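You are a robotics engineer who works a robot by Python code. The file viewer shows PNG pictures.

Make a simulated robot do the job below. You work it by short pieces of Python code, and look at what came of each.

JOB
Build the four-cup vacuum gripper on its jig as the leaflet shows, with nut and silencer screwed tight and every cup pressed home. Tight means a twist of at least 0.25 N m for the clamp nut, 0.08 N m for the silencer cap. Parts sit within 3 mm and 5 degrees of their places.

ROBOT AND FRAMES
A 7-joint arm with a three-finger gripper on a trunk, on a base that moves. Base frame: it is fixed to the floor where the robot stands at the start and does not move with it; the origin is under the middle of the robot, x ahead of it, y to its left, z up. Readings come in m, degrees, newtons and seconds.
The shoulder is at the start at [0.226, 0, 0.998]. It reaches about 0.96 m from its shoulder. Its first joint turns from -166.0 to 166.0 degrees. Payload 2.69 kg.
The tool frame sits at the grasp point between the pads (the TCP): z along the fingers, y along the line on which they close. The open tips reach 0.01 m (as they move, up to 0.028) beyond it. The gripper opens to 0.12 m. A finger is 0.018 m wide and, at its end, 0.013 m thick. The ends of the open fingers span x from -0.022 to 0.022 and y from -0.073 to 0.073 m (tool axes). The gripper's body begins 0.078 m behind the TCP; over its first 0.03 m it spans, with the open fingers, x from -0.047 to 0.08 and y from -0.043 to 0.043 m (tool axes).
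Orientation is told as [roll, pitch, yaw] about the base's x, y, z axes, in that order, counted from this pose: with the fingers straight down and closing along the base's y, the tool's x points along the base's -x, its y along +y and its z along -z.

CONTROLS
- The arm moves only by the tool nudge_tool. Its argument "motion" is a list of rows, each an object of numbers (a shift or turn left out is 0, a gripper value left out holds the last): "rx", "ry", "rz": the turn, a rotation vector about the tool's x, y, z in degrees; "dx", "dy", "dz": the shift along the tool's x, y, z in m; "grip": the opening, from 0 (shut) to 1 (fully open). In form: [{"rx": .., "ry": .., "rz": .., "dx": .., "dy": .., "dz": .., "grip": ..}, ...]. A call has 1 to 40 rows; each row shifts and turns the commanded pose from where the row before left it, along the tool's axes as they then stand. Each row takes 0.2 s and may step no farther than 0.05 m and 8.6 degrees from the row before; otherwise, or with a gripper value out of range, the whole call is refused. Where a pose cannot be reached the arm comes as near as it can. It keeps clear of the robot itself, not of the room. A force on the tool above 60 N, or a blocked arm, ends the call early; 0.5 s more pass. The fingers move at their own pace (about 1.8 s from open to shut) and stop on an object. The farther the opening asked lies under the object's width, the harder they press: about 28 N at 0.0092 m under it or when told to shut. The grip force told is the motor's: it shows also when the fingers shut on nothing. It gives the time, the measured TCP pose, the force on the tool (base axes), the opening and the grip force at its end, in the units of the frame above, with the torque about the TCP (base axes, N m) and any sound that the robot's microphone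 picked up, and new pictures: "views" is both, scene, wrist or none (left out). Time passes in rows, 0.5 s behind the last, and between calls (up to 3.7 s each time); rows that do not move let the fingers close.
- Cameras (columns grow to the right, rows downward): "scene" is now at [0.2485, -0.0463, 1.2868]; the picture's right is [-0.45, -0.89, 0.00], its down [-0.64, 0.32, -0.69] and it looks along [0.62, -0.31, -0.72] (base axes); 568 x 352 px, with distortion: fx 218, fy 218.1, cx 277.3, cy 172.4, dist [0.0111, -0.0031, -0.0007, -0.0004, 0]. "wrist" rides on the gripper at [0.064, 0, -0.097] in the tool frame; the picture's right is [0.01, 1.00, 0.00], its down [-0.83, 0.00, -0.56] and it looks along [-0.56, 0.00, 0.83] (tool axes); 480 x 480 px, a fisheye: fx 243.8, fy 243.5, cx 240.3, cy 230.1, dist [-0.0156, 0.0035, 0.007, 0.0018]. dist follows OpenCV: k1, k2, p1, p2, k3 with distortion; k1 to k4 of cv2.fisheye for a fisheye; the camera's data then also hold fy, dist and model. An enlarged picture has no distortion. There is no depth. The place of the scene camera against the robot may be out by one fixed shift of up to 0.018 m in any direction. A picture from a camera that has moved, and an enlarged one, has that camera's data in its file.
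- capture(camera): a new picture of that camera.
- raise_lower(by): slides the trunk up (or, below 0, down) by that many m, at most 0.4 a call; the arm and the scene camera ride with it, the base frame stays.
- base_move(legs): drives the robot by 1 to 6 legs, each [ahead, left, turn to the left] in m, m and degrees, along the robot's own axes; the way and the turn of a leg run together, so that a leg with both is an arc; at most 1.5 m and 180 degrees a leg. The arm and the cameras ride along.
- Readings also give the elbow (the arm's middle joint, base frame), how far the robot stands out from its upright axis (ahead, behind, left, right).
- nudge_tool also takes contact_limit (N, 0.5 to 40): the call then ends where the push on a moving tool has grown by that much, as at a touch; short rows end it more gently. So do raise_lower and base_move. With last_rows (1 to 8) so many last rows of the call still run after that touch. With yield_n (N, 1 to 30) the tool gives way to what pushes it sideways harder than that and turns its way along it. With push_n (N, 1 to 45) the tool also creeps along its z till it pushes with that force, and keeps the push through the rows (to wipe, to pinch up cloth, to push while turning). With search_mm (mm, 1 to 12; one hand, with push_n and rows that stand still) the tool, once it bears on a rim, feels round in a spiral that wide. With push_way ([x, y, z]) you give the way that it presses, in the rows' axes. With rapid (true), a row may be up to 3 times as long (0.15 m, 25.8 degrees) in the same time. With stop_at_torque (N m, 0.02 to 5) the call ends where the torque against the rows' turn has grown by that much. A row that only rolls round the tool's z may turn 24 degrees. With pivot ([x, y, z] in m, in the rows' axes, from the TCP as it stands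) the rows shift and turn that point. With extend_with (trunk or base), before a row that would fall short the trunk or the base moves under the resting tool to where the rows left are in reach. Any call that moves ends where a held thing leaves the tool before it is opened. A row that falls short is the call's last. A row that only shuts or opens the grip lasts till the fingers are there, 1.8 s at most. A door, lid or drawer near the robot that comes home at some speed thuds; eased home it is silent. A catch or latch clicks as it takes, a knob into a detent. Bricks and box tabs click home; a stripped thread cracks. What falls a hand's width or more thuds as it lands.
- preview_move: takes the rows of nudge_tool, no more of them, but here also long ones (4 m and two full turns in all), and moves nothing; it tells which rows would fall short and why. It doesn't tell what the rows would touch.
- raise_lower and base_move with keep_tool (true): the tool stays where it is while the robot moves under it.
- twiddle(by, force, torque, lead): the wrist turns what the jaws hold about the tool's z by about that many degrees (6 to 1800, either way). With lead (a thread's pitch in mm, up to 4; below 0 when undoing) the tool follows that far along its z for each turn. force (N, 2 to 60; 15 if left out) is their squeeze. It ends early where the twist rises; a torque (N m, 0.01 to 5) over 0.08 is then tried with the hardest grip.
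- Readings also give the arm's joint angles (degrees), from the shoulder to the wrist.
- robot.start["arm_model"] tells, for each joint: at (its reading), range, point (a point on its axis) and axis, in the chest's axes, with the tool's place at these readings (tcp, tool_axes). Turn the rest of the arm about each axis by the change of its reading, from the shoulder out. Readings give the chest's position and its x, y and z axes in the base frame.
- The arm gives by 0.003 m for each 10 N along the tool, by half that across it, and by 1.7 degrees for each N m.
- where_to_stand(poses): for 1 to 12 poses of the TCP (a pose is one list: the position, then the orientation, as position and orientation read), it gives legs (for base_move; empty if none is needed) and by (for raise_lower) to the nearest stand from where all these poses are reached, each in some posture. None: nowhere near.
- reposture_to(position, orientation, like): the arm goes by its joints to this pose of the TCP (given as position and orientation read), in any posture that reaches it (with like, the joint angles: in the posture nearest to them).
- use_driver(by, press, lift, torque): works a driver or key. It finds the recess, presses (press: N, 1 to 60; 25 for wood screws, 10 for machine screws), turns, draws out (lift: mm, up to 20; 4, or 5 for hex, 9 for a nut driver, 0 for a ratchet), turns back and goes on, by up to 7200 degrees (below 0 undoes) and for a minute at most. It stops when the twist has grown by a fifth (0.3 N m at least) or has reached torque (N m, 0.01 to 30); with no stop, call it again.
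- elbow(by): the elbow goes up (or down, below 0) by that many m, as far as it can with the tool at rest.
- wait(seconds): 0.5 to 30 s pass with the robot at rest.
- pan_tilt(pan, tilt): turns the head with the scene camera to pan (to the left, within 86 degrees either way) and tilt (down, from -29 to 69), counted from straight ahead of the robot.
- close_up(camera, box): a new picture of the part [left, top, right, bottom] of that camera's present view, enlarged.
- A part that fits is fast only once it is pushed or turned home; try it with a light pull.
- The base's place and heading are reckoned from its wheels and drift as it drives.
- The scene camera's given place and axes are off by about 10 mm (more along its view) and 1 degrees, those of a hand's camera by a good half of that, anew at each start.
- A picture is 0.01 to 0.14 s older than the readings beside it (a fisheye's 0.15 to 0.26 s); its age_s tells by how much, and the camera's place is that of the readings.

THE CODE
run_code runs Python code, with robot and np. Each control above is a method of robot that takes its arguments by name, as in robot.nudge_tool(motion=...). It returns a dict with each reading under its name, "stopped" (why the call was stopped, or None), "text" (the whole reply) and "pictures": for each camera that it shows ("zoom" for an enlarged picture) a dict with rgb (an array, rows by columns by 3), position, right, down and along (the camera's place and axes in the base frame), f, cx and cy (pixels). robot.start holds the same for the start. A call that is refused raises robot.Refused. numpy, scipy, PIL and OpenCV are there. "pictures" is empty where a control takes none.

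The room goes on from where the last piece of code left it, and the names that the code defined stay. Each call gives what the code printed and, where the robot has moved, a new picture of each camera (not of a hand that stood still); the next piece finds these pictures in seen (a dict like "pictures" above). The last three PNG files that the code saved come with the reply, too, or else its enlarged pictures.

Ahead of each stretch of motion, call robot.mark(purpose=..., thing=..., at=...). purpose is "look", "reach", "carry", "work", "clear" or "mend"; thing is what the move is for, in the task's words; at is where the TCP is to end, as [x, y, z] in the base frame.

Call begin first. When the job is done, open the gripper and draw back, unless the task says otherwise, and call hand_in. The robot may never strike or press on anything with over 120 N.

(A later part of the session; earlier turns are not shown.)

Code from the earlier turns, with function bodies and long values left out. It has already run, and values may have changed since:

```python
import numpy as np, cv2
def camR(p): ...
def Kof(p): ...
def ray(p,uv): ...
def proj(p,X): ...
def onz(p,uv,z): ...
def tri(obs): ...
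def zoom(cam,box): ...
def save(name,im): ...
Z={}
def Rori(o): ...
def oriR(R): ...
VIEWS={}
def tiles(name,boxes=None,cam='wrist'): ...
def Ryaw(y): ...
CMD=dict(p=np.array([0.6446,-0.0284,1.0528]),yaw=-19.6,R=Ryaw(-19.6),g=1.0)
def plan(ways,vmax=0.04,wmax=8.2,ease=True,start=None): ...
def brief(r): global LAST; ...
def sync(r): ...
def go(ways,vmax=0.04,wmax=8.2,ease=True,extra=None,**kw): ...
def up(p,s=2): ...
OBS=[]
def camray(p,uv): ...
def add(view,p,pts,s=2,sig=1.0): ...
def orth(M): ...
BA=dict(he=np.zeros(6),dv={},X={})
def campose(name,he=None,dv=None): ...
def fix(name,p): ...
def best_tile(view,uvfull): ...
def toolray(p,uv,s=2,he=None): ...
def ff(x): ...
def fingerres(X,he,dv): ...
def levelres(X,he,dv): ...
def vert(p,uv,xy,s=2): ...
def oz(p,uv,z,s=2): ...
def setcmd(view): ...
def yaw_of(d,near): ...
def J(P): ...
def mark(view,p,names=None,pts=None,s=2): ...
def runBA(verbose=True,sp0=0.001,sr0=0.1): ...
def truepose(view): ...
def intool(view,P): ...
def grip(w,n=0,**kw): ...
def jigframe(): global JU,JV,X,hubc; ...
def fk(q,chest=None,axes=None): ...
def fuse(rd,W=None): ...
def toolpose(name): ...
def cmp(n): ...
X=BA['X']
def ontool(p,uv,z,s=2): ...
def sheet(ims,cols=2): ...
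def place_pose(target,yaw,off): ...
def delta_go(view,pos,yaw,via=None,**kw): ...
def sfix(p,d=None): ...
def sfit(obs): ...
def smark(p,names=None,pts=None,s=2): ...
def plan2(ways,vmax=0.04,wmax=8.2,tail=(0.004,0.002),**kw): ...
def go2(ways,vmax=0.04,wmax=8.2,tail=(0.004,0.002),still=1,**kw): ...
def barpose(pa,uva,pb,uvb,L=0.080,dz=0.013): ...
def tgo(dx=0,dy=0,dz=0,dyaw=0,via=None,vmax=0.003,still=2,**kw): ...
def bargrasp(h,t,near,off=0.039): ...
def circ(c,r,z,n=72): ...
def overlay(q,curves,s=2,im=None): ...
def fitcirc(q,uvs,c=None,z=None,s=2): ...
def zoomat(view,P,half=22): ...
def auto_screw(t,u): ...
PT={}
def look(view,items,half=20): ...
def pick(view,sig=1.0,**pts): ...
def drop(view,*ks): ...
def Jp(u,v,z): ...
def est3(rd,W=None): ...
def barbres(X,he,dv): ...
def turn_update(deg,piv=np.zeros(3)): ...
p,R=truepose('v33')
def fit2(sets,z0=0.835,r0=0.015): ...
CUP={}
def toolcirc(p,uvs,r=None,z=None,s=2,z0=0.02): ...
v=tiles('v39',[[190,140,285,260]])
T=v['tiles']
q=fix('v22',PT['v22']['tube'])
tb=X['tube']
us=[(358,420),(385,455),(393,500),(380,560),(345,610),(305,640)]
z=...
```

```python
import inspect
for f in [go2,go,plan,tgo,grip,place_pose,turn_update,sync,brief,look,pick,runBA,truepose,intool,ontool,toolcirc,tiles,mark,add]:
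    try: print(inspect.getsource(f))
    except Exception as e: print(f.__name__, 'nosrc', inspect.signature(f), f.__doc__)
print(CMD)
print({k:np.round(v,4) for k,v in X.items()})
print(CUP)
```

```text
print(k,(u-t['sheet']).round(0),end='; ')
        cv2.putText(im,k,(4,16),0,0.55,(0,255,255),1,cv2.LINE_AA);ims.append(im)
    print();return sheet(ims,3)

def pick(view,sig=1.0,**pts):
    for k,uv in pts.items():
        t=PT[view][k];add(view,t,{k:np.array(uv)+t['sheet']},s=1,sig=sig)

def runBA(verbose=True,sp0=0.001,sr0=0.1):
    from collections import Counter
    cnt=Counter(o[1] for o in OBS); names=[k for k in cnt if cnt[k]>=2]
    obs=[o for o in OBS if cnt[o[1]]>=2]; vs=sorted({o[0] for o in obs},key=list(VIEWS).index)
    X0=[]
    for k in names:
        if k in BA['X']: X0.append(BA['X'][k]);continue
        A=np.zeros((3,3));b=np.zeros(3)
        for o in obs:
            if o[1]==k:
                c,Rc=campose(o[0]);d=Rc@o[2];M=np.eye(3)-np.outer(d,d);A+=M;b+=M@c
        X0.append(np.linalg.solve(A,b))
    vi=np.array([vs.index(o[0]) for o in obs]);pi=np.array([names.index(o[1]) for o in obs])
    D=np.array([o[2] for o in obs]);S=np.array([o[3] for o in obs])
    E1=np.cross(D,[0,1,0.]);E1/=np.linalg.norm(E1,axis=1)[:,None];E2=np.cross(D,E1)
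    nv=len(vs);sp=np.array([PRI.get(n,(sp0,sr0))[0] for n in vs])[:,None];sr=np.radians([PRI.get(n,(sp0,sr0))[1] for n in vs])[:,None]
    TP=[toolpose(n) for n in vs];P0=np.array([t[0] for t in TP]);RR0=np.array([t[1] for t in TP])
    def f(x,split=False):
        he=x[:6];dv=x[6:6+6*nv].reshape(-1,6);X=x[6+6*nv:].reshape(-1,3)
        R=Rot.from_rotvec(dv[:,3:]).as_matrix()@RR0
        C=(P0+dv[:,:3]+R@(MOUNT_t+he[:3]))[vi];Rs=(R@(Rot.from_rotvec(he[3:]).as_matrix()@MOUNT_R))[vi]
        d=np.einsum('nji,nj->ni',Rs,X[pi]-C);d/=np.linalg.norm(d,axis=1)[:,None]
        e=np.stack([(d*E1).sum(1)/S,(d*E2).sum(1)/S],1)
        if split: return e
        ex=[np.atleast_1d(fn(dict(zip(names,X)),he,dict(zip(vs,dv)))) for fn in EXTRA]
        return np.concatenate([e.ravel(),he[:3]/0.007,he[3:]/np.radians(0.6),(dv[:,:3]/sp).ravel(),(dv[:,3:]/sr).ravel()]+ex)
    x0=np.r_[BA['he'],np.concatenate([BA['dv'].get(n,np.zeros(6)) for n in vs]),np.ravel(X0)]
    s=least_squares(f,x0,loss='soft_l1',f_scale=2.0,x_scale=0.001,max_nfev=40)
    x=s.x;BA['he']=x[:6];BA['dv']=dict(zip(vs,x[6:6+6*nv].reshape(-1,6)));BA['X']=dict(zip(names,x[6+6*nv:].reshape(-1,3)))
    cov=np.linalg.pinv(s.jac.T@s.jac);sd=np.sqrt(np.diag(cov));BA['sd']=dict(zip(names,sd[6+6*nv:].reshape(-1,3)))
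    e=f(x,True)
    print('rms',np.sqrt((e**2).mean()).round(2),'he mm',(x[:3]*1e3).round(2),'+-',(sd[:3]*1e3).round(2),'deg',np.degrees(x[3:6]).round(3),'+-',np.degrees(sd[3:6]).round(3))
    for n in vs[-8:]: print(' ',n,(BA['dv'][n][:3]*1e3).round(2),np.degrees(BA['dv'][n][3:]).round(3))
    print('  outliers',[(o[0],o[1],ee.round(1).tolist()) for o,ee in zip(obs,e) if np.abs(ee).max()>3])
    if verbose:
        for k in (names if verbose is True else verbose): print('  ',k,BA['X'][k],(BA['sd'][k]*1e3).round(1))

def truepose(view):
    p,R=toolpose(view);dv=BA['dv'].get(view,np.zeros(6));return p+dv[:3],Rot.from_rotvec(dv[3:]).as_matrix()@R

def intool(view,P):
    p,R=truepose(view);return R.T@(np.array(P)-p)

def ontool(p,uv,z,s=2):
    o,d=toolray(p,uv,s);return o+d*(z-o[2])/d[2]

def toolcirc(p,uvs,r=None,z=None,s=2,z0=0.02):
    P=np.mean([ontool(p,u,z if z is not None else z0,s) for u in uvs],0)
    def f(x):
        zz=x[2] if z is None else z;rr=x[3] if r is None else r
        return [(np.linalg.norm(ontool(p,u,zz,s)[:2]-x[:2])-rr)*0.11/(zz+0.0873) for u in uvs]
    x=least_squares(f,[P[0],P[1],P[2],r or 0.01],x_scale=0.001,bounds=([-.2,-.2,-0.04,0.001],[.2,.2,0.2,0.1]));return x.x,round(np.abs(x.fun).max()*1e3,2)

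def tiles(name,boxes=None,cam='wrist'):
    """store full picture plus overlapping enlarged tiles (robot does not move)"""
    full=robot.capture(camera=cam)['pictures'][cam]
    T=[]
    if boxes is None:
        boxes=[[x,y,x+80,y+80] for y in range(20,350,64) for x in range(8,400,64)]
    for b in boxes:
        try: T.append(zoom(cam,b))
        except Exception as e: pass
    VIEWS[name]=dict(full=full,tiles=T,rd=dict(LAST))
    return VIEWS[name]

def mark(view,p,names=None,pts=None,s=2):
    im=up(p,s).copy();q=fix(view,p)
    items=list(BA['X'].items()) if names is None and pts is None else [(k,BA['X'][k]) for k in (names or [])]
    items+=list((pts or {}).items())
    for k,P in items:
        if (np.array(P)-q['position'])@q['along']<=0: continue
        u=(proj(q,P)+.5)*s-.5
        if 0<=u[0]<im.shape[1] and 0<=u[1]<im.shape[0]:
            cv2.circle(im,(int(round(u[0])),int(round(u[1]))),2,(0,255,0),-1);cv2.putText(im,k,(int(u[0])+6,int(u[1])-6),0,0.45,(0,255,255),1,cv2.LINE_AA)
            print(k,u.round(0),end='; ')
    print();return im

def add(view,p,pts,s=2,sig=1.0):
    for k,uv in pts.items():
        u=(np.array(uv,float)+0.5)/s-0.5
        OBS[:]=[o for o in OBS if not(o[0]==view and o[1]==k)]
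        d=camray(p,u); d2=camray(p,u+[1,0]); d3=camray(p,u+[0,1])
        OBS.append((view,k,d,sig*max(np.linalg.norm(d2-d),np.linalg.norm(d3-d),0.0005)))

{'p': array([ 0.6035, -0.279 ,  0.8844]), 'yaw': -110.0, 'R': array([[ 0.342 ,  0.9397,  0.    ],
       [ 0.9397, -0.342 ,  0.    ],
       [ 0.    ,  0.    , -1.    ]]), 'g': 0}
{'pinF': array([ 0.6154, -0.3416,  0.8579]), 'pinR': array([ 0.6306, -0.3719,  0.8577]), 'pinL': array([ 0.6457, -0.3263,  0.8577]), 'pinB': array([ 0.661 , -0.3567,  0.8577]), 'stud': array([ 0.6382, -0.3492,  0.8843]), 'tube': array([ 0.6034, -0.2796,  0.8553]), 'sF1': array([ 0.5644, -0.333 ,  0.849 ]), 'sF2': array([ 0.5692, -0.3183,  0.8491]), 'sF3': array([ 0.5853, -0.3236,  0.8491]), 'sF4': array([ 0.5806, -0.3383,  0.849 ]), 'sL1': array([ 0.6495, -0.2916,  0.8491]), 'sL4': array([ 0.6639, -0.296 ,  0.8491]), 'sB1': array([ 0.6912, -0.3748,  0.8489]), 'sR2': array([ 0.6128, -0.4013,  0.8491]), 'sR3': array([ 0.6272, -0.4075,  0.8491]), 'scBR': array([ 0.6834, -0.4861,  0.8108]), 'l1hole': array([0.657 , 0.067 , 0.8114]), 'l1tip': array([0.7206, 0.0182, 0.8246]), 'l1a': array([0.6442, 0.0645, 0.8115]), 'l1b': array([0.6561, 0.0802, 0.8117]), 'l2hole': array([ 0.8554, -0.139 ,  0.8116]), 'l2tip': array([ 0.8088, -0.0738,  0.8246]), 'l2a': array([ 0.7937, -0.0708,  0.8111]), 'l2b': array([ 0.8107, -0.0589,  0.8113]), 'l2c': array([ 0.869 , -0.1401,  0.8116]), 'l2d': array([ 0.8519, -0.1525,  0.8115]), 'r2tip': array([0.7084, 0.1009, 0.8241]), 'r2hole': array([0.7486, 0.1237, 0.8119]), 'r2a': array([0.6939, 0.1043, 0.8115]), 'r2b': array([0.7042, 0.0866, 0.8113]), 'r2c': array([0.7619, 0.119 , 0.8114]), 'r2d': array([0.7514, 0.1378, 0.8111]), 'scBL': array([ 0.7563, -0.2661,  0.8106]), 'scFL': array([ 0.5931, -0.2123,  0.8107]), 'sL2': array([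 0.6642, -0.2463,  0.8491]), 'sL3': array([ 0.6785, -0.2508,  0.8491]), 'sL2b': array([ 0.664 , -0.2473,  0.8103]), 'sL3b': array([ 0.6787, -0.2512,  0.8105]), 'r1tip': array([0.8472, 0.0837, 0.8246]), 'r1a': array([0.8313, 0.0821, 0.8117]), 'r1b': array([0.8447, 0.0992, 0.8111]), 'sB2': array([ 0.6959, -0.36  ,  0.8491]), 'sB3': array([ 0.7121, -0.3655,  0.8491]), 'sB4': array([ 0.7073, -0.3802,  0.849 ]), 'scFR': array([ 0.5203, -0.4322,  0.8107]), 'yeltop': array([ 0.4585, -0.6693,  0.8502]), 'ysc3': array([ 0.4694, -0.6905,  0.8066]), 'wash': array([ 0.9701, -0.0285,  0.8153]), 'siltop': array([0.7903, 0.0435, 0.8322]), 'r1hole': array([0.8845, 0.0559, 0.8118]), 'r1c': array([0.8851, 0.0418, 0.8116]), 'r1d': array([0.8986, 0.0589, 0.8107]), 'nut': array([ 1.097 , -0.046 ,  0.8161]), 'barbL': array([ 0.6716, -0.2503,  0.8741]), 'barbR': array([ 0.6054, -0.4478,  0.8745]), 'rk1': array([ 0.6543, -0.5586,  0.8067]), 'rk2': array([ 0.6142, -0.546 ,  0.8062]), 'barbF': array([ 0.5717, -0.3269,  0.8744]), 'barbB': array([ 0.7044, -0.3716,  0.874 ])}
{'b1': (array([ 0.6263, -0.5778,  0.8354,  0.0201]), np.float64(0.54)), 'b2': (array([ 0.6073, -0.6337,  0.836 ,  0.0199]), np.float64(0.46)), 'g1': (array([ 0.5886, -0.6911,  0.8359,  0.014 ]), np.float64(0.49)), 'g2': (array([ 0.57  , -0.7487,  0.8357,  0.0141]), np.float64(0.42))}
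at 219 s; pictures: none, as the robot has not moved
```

```python
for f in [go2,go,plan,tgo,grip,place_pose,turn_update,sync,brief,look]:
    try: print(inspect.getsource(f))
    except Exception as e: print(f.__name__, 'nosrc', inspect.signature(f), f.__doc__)
p=robot.capture(camera='scene')['pictures']['scene'];save('a_scene',up(p,2))
p=robot.capture(camera='wrist')['pictures']['wrist'];save('a_wrist',up(p,2))
z=zoom('scene',[190,165,330,275]);save('a_z',up(z,2))
```

```text
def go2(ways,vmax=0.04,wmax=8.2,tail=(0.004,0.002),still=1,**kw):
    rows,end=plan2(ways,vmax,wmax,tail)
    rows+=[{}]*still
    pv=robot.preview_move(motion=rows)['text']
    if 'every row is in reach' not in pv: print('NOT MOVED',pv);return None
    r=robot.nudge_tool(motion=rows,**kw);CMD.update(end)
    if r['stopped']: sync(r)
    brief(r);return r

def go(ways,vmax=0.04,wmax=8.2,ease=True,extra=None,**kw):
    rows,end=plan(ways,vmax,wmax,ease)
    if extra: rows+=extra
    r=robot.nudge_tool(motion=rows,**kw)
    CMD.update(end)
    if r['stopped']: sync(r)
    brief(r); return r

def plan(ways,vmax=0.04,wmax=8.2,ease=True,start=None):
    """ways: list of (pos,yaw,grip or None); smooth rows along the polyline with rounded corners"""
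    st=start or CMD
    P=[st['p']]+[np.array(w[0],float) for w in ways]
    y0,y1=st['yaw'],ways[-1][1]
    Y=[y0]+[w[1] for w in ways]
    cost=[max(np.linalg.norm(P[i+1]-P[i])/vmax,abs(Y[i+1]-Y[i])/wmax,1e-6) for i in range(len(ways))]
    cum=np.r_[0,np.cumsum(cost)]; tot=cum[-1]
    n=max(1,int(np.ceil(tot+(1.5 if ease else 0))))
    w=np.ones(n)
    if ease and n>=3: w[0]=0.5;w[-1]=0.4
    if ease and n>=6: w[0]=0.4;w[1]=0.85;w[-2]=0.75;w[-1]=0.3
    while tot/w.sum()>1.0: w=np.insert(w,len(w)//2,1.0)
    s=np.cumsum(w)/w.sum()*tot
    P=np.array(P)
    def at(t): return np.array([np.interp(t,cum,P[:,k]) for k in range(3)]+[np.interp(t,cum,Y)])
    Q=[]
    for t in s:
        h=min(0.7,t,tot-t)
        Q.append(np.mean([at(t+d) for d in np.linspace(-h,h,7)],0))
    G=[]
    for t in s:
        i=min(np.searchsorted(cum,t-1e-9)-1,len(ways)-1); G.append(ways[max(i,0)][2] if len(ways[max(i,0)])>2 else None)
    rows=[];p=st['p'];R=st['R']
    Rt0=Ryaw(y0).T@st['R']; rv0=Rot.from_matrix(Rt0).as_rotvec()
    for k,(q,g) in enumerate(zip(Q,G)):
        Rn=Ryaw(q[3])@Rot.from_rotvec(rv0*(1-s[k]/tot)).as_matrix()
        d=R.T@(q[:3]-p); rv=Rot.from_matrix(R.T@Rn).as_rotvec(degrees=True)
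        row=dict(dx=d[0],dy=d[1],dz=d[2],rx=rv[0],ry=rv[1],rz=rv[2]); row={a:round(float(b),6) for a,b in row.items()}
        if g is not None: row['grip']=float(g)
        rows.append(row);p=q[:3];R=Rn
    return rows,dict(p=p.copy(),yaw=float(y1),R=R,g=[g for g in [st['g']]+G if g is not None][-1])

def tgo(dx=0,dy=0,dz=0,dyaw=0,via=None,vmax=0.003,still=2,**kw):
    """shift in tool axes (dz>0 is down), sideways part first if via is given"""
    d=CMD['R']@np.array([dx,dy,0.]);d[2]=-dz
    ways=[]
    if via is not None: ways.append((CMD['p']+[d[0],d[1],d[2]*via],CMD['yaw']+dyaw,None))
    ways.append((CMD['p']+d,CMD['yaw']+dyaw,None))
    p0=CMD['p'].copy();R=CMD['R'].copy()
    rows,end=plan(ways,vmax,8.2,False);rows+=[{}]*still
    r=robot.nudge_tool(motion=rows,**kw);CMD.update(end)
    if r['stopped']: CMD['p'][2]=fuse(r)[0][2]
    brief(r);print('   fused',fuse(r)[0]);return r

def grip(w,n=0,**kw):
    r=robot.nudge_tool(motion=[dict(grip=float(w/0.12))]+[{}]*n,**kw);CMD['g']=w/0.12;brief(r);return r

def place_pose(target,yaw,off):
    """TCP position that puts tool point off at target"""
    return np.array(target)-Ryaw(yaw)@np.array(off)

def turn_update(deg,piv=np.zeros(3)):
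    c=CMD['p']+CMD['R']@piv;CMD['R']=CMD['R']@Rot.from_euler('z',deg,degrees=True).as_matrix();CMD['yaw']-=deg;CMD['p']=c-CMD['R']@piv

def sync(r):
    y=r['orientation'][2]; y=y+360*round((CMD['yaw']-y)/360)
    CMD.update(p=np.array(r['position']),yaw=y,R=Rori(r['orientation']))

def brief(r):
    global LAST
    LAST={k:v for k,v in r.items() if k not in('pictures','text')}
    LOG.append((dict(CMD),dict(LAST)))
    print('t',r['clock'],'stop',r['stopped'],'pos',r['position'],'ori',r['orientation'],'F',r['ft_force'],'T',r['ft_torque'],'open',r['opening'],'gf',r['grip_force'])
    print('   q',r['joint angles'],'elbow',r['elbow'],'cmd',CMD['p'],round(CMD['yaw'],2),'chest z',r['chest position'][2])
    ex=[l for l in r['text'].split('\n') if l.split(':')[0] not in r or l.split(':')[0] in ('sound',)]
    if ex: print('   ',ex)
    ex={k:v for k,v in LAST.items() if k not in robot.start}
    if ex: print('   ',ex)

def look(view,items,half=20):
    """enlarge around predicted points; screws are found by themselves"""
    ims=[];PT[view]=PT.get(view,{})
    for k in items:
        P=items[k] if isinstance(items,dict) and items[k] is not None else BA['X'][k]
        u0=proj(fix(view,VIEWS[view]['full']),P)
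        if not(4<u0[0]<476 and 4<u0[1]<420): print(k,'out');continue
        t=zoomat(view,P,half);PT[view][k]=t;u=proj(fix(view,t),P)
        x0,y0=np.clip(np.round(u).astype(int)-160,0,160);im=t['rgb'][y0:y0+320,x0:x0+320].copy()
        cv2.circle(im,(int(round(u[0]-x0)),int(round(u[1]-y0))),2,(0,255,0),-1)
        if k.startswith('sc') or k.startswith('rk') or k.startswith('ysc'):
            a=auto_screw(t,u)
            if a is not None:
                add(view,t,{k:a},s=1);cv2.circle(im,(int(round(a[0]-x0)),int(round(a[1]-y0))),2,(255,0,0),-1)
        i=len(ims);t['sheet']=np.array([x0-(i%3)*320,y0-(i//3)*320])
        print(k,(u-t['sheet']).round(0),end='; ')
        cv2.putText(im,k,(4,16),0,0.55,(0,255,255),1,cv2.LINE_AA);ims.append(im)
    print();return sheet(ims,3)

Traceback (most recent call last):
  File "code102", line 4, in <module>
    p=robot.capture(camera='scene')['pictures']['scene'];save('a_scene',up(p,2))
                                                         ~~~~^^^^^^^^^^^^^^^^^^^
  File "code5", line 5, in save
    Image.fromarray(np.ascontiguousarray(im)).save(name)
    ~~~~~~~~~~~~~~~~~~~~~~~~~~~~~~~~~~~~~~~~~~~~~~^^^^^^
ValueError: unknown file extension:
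at 219 s; pictures: none, as the robot has not moved
```

```python
p=robot.capture(camera='scene')['pictures']['scene'];save('a_scene.png',up(p,2))
p=robot.capture(camera='wrist')['pictures']['wrist'];save('a_wrist.png',up(p,2))
z=zoom('scene',[190,165,330,275]);save('a_z.png',up(z,2))
```

```text
at 219 s; pictures: a_scene.png, a_wrist.png, a_z.png
```

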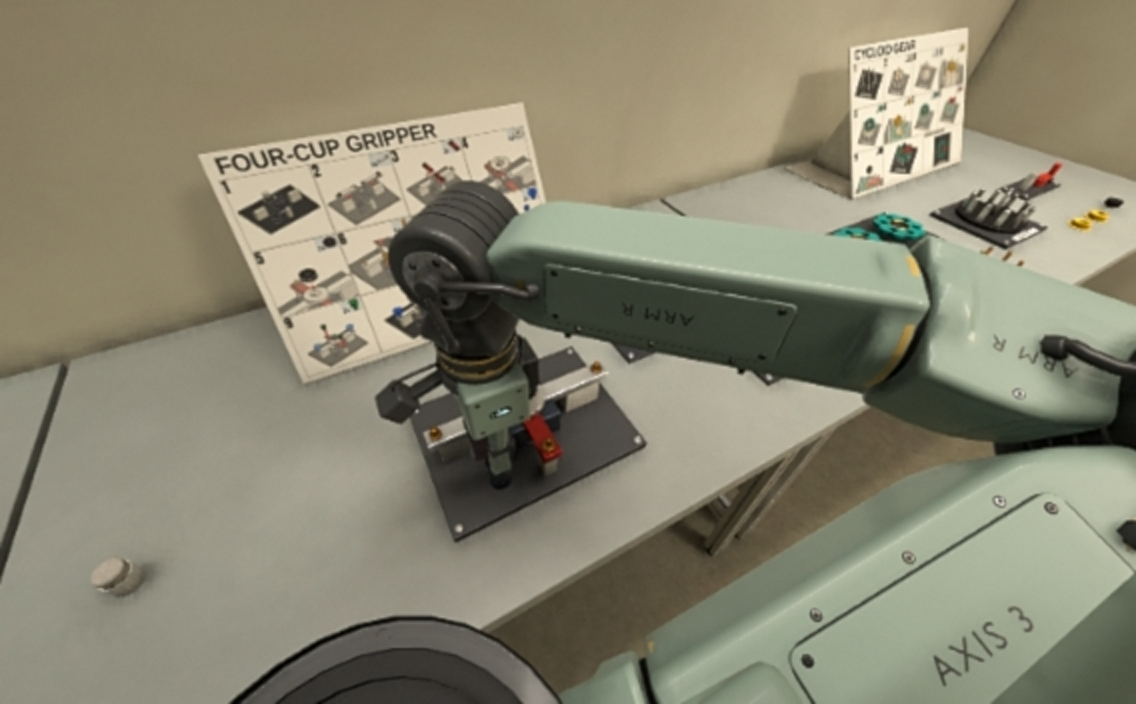

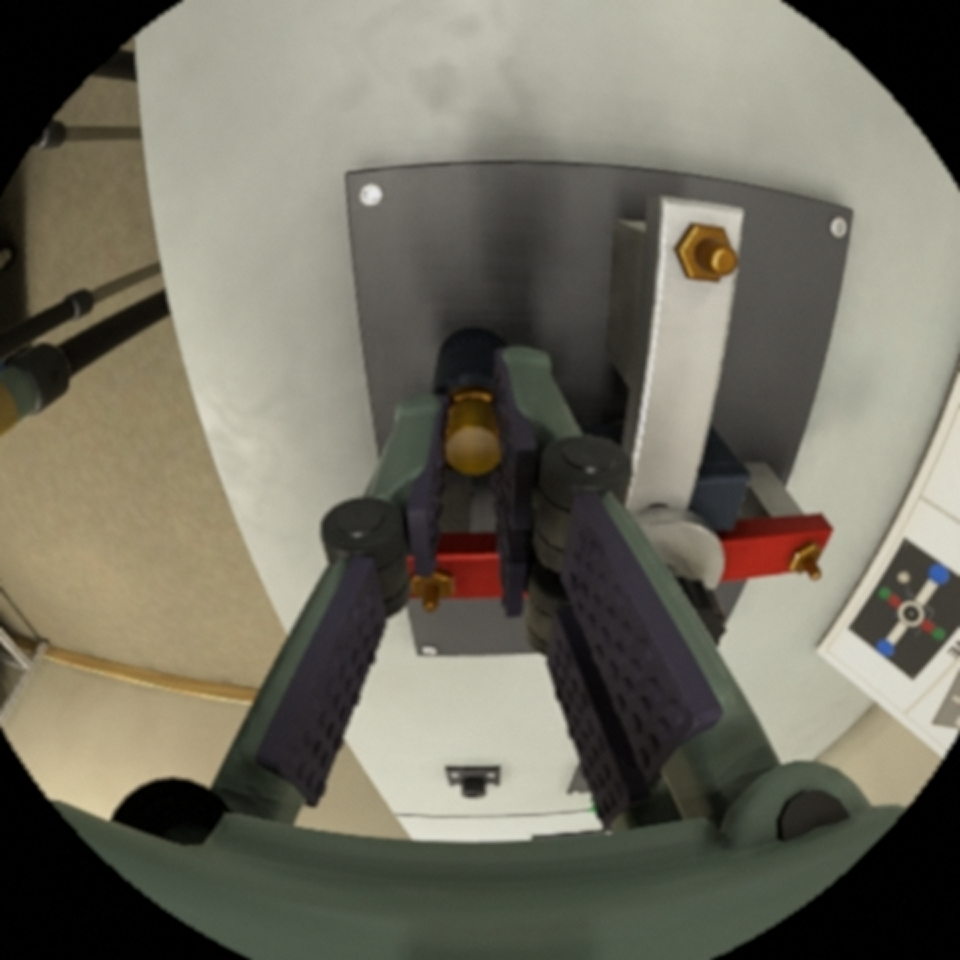

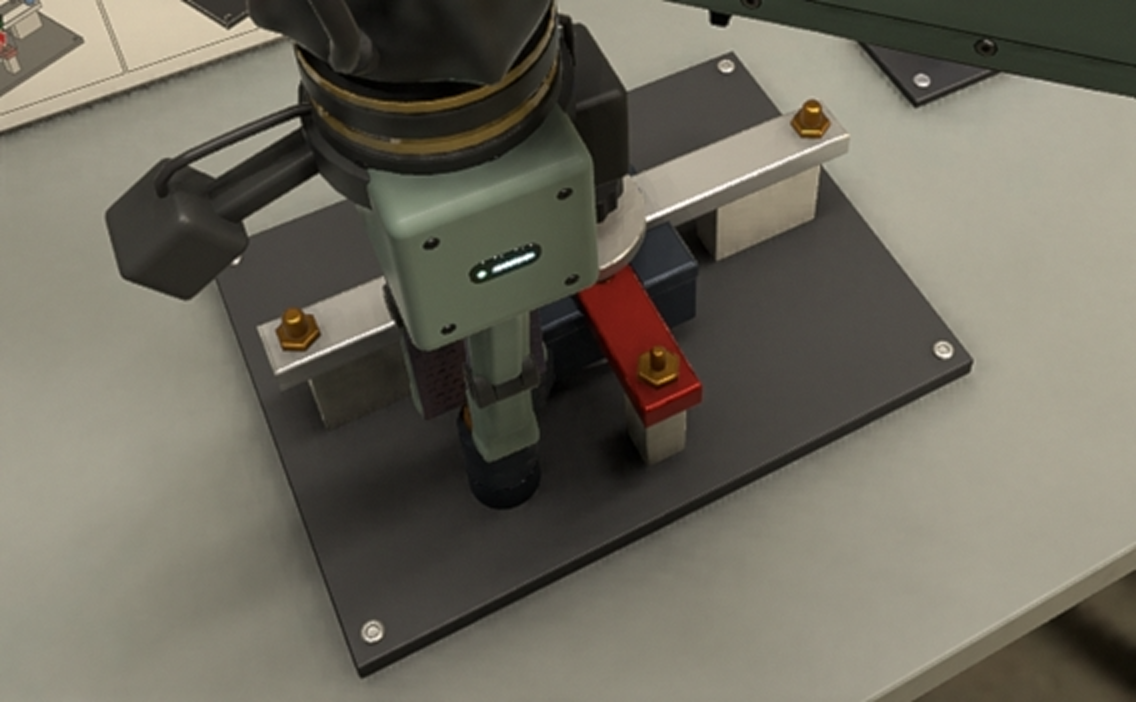

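```python
z=zoom('scene',[30,260,95,315]);q=sfix(z);S=X['siltop']
im=overlay(q,[circ(S,0.0127,0.8322),circ(S,0.014,0.800),circ(S,0.014,0.820)],s=2);save('a.png',im)
print([o[0] for o in OBS if o[1]=='siltop'],BA['sd']['siltop'])
for yw in (-20,-45,-65):
    ways=[(CMD['p']+[0,0,0.048],-110,None),((0.65,-0.20,0.945),-110+(yw+110)*0.25,0.044/0.12),((S[0],S[1],0.90),yw,None),((S[0],S[1],0.839),yw,None)]
    rows,end=plan2(ways)
    print(yw,len(rows),robot.preview_move(motion=rows)['text'])
```

```text
['v9', 'v1', 'v17'] [0.0004 0.0004 0.0006]
-20 18 every row is in reach
-45 16 every row is in reach
-65 16 every row is in reach
at 219 s; pictures: scene, wrist, a.png
```

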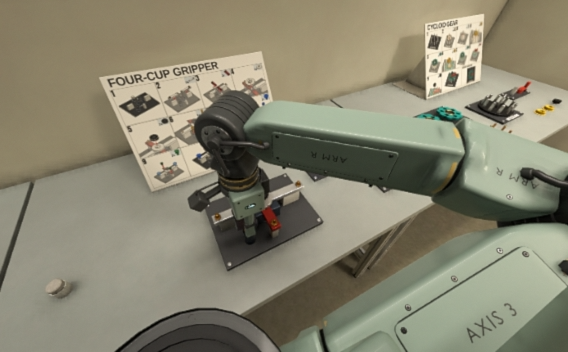

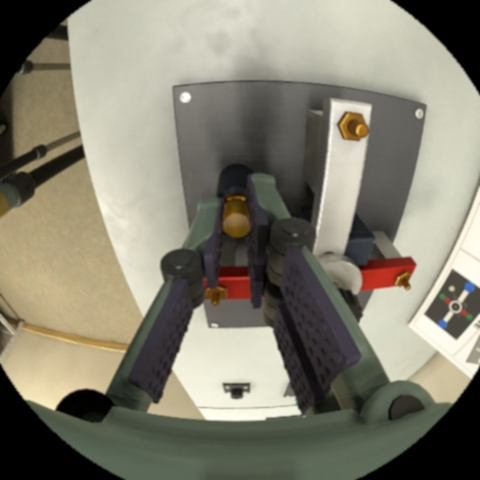

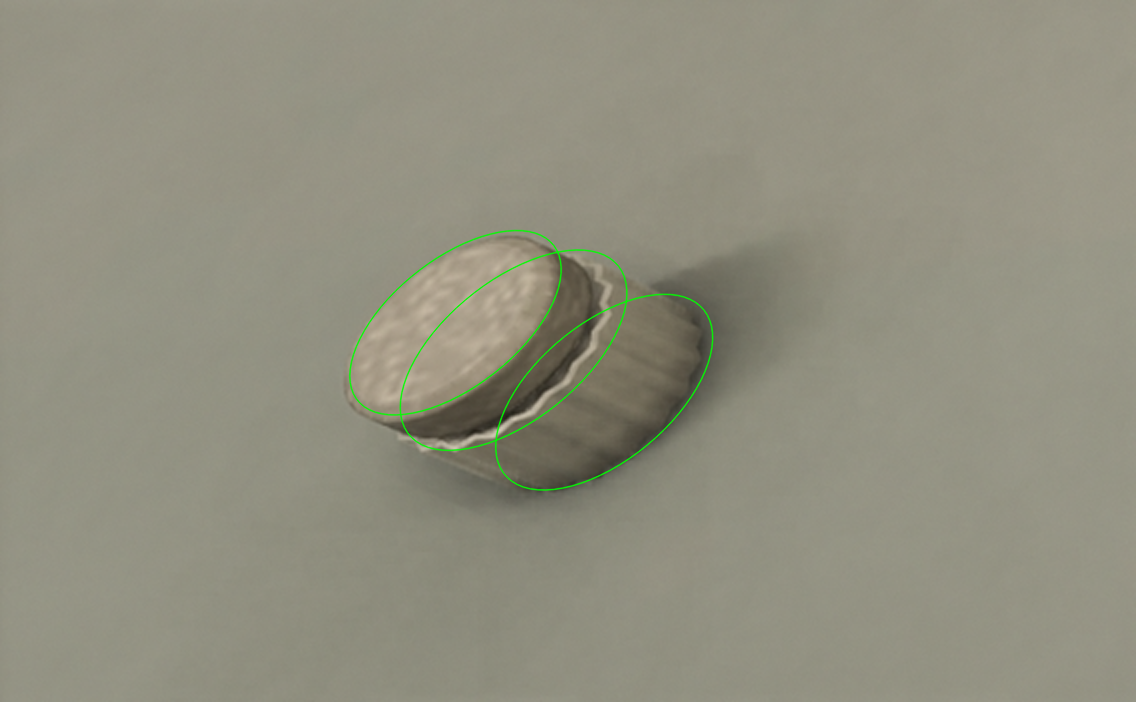

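```python
robot.mark(purpose='clear',thing='yellow cartridge',at=[0.6035,-0.279,0.93])
grip(0.026)
S=X['siltop'];yw=-60
tgt=place_pose([S[0]-0.0005,S[1],0.8385],yw,[0,0.0005,0])
robot.mark(purpose='reach',thing='silencer cap',at=tgt.tolist())
ways=[(CMD['p']+[0,0,0.052],-110,None),((0.65,-0.19,0.945),-97,0.046/0.12),((tgt[0],tgt[1],0.905),yw,None),(tgt,yw,None)]
r=go2(ways,still=2)
tiles('v40',[[180,130,300,250],[160,110,320,270]])
t=VIEWS['v40']['tiles'][0];q=fix('v40',t)
save('a.png',overlay(q,[circ(S,0.0127,0.8322),circ(S,0.014,0.800),circ(S,0.014,0.820)],s=2))
```

```text
t 219.4 stop None pos [0.6034, -0.2789, 0.8851] ori [0.0, 0.0, -110.1] F [-0.4, 1.2, 0.6] T [-0.01, 0.0, -0.02] open 0.0255 gf 0.1
   q [100.5, 106.3, -70.2, 143.4, -64.6, 88.2, -44.3] elbow [0.265, -0.4054, 1.1161] cmd [ 0.6035 -0.279   0.8844] -110.0 chest z 1.0035
    {'mean force': [-0.3, 0.03, 0.73], "joints allow a turn about the tool's z of": [30.0, -130.0], 'stops so far': 1}
t 223.1 stop None pos [0.7907, 0.0431, 0.8377] ori [0.2, 0.0, -60.0] F [0.6, 0.0, 0.5] T [-0.04, -0.01, -0.01] open 0.0454 gf 0.0
   q [22.7, 104.0, -86.8, 121.7, -76.6, 85.3, -40.9] elbow [0.6915, -0.3017, 1.0942] cmd [0.7894 0.0432 0.8385] -60.0 chest z 1.0046
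    {'mean force': [0.32, 0.02, -0.22], "joints allow a turn about the tool's z of": [220.0, -130.0], 'stops so far': 1}
at 223 s; pictures: scene, wrist, a.png
```

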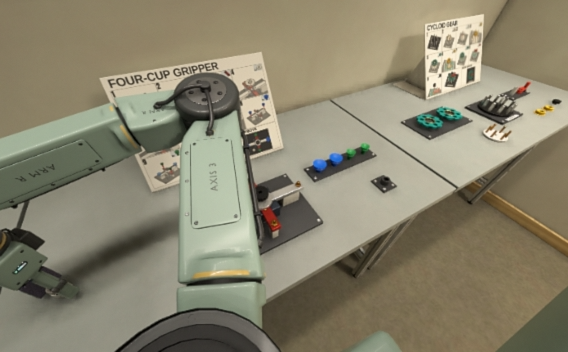

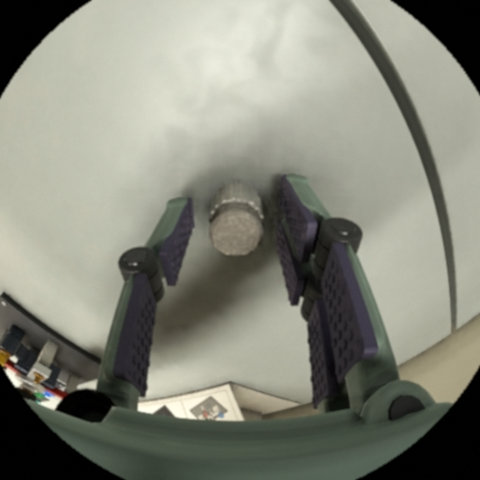

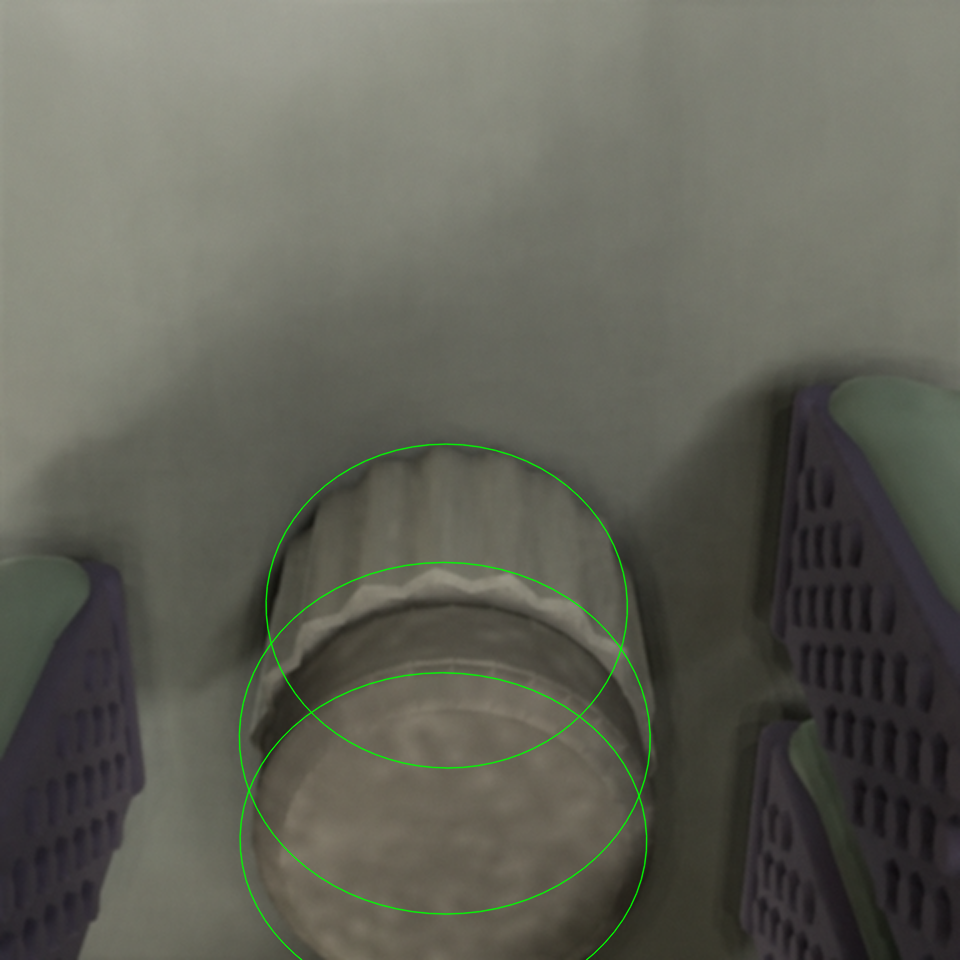

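```python
t=VIEWS['v40']['tiles'][1];q=fix('v40',t)
print(intool('v40',S), truepose('v40')[0])
t2=zoom('wrist',[195,175,280,260]);q2=fix('v40',t2)
save('a.png',up(t2,2))
save('b.png',overlay(q2,[circ(S,0.0127,0.8322),circ(S,0.014,0.800),circ(S,0.014,0.820)],s=2))
```

```text
[ 0.0002 -0.0003  0.0051] [0.7907 0.0434 0.8373]
at 223 s; pictures: a.png, b.png
```

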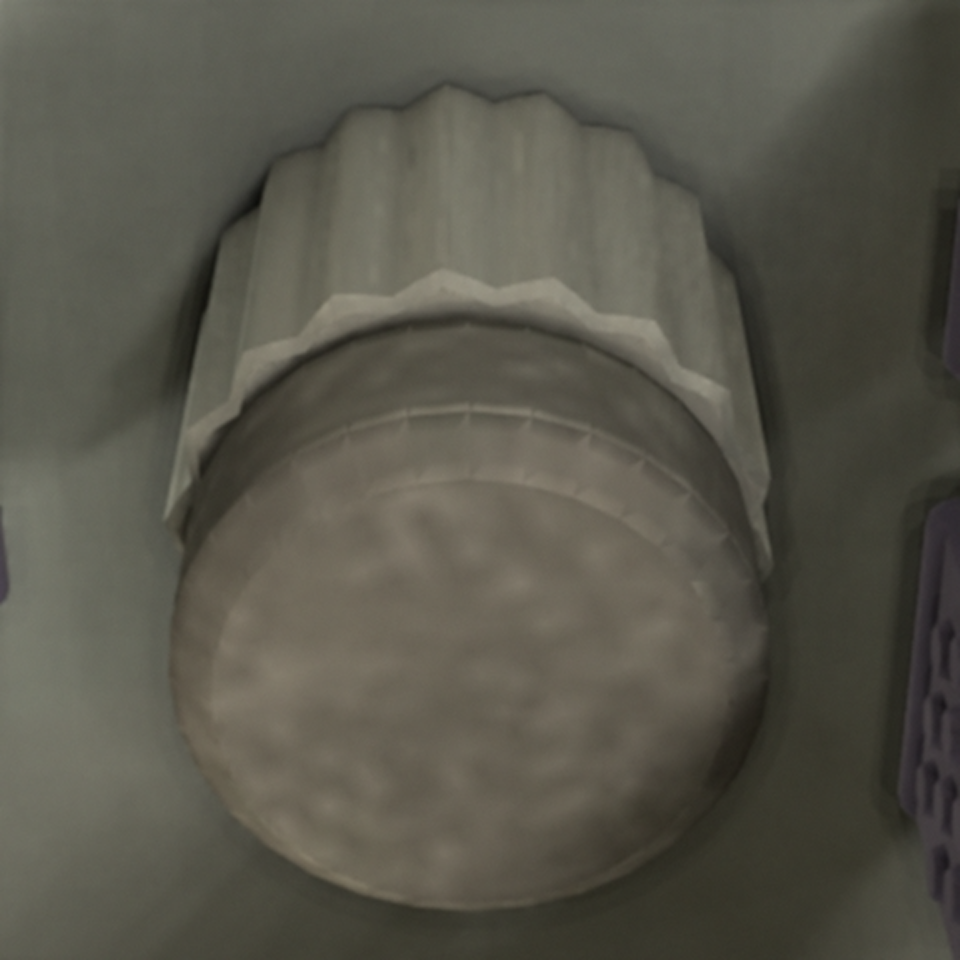

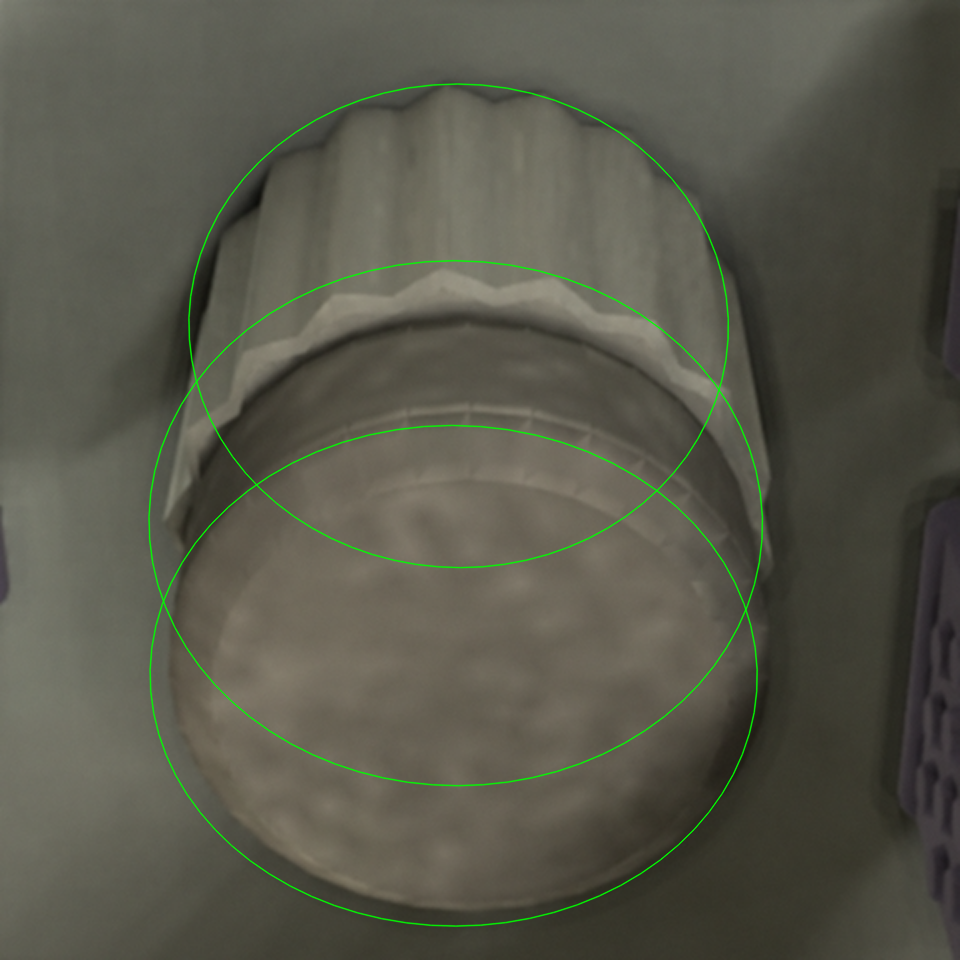

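```python
robot.mark(purpose='reach',thing='silencer cap',at=CMD['p'].round(4).tolist())
r=grip(0.0)
assert 0.022<r['opening']<0.031
T=X['tube'];yw=-20
tgt=place_pose([T[0],T[1],0.9125],yw,[0,0.0005,0])
robot.mark(purpose='carry',thing='silencer cap',at=tgt.round(4).tolist())
ways=[(CMD['p']+[0,0,0.04],-60,None),((0.72,-0.07,0.935),-46,None),((tgt[0],tgt[1],0.945),yw,None),(tgt,yw,None)]
r=go2(ways,vmax=0.036,still=2)
tiles('v41',[[195,175,280,260],[180,130,300,250]])
save('a.png',up(VIEWS['v41']['tiles'][0],2))
save('b.png',look('v41',dict(scFL=None,scFR=None,scBL=None,scBR=None,barbL=None,barbF=None,barbB=None,barbR=None,tube=None)))
```

```text
t 224.1 stop None pos [0.7907, 0.0431, 0.8377] ori [0.2, 0.0, -60.0] F [-0.1, -0.6, -0.1] T [-0.02, 0.03, 0.0] open 0.0264 gf 27.4
   q [22.8, 104.0, -86.8, 121.7, -76.6, 85.2, -40.9] elbow [0.6915, -0.3017, 1.0942] cmd [0.7894 0.0432 0.8385] -60.0 chest z 1.0046
    {'mean force': [-0.11, -0.56, -0.07], "joints allow a turn about the tool's z of": [220.0, -130.0], 'stops so far': 1}
t 228.0 stop None pos [0.6041, -0.2802, 0.9118] ori [0.2, -0.4, -20.1] F [0.5, 0.9, 0.4] T [0.03, -0.01, 0.02] open 0.0264 gf 28.4
   q [98.7, 102.9, -63.7, 141.0, -61.5, 95.3, -132.8] elbow [0.2701, -0.416, 1.0963] cmd [ 0.6032 -0.2801  0.9125] -20.0 chest z 0.9989
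    {'mean force': [-0.2, -0.02, -0.31], "joints allow a turn about the tool's z of": [40.0, -50.0], 'stops so far': 1}
scFL [160. 160.]; scFR [480. 160.]; scBL [800. 160.]; scBR [160. 480.]; barbL [480. 480.]; barbF [800. 480.]; barbB [160. 800.]; barbR [480. 800.]; tube [800. 800.];
at 228 s; pictures: scene, wrist, a.png, b.png
```

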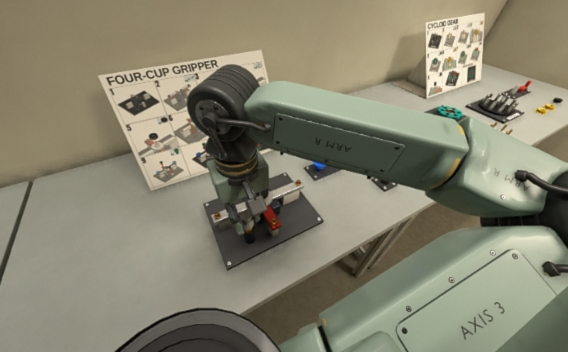

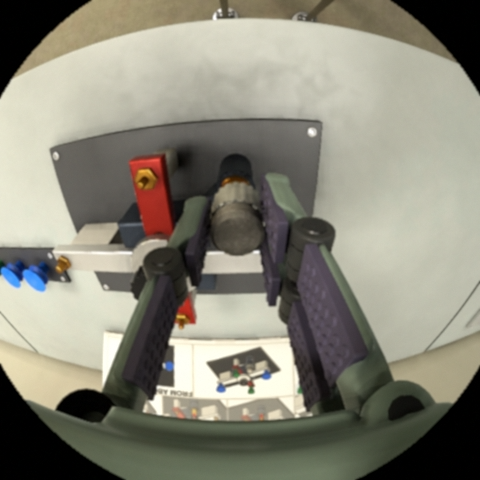

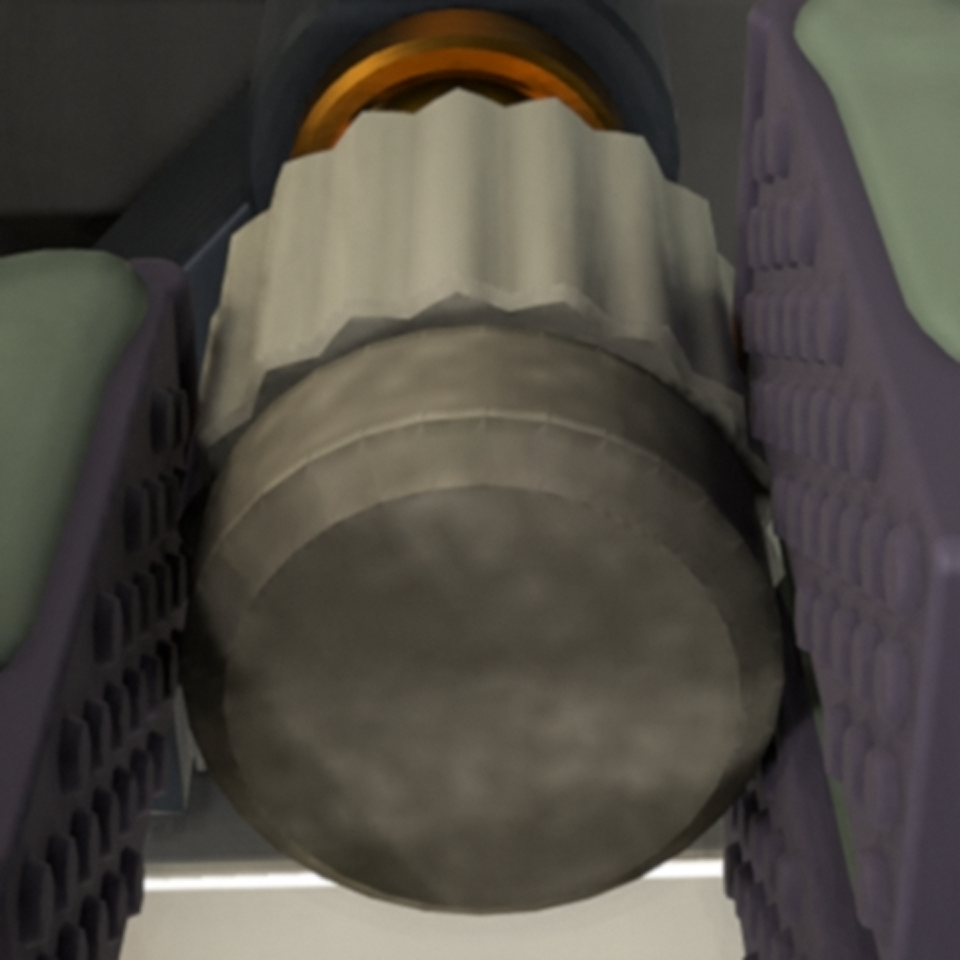

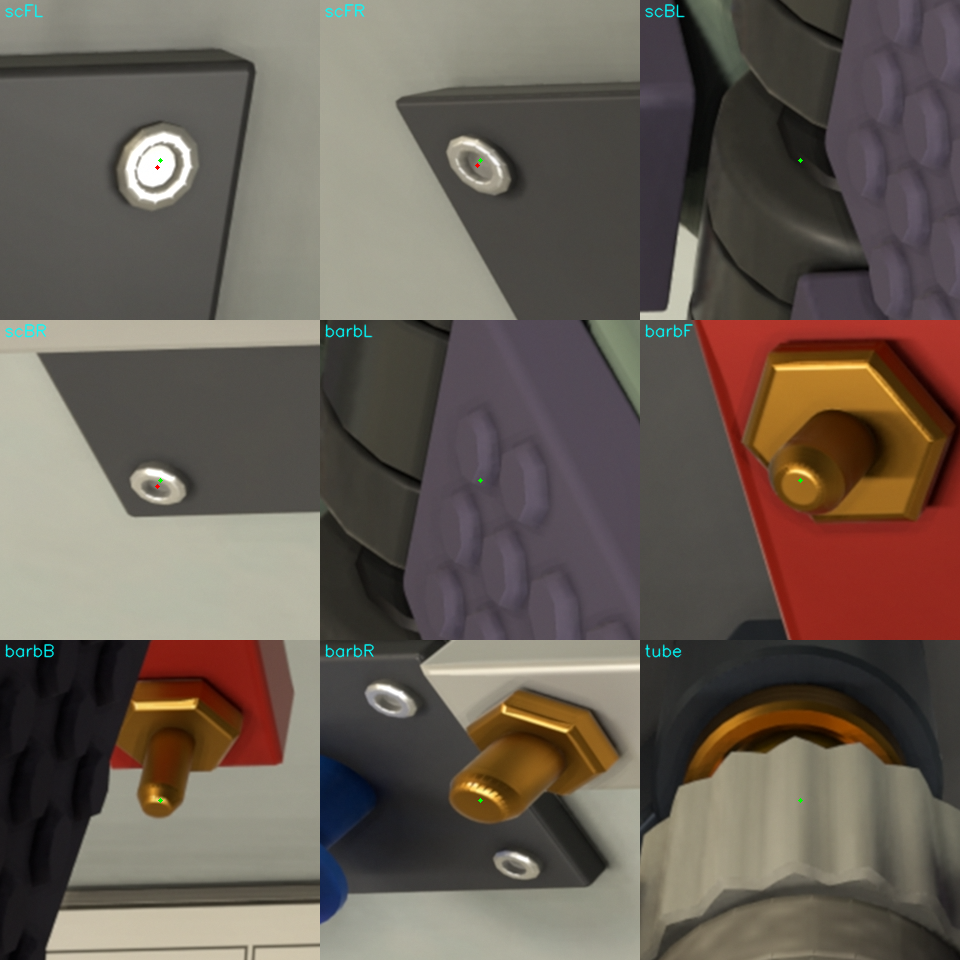

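```python
pick('v41',barbF=(797,487),barbB=(158,806),barbR=(478,807))
runBA(['tube','barbF','barbB','barbR'],sp0=0.0006,sr0=0.07);jigframe()
print('tube in tool',intool('v41',X['tube']),truepose('v41')[0],oriR(truepose('v41')[1]))
t=VIEWS['v41']['tiles'][0]
top=[(485,485),(400,497),(300,545),(238,620),(225,700),(600,508),(690,570),(738,660),(725,760)]
print('top flat',toolcirc(t,top,z=0.0051))
print('knurl bottom',toolcirc(t,[(460,88),(555,91),(365,112),(643,137),(283,162),(709,201),(231,236)],z=0.0373))
print('knurl top',toolcirc(t,[(458,277),(567,283),(352,305),(668,326),(257,362)],z=0.0173))
t0=VIEWS['v40']['tiles'][-1]
print('before: knurl bottom',toolcirc(t2,[(448,84),(542,90),(353,108),(632,131),(272,160),(698,197),(221,235)],z=0.0373))
print('collar',toolcirc(t,[(460,47),(400,58),(340,92),(520,57),(580,92)],z=intool('v41',X['tube'])[2]))
q=fix('v41',t);save('a.png',overlay(q,[circ(X['tube'],0.010,0.8555),circ(X['tube'],0.010,0.850),circ(X['tube'],0.013,0.850)]))
for n in (6,9,12,15):
    print(n*20,robot.preview_move(motion=[dict(dz=0.02)]+[dict(rz=20)]*n)['text'])
```

```text
rms 0.54 he mm [-1.44  1.18  9.92] +- [0.16 0.15 0.5 ] deg [-0.401  0.646  0.012] +- [0.027 0.029 0.047]
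  v29 [-0.13 -0.38 -0.65] [ 0.036 -0.076 -0.003]
  v30 [-0.36  0.2  -1.41] [ 0.071  0.021 -0.168]
  v32 [-0.49  0.18  0.24] [ 0.032 -0.03  -0.001]
  v33 [ 0.34  0.42 -0.37] [-0.01  -0.014 -0.014]
  v34 [-0.12 -0.25  0.1 ] [ 0.001  0.004 -0.001]
  v37 [ 0.04 -0.38  0.13] [-0.073 -0.005  0.032]
  v39 [ 0.08 -0.05 -0.4 ] [ 0.015 -0.01   0.017]
  v41 [-0.35  0.3  -0.31] [0.043 0.028 0.002]
  outliers [('v32', 'barbR', [-3.5, 1.3])]
   tube [ 0.6034 -0.2797  0.8553] [0.2 0.2 0.6]
   barbF [ 0.5717 -0.3269  0.8743] [0.2 0.2 0.6]
   barbB [ 0.7044 -0.3716  0.874 ] [0.2 0.2 0.6]
   barbR [ 0.6055 -0.4478  0.8746] [0.2 0.3 0.6]
tube in tool [ 0.0001 -0.0003  0.0557] [ 0.6033 -0.2795  0.911 ] [  0.2162  -0.2704 -20.1058]
top flat (array([-0.0006,  0.0009,  0.0051,  0.0108]), np.float64(0.13))
knurl bottom (array([0.0002, 0.0008, 0.1497, 0.014 ]), np.float64(0.2))
knurl top (array([-0.0008,  0.0012,  0.0174,  0.0143]), np.float64(0.1))
before: knurl bottom (array([ 0.0004,  0.0003, -0.0049,  0.0139]), np.float64(0.06))
collar (array([-0.001 , -0.0004,  0.1769,  0.01  ]), np.float64(0.03))
120 every row is in reach
180 every row is in reach
240 every row is in reach
300 every row is in reach
at 228 s; pictures: scene, wrist, a.png
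```

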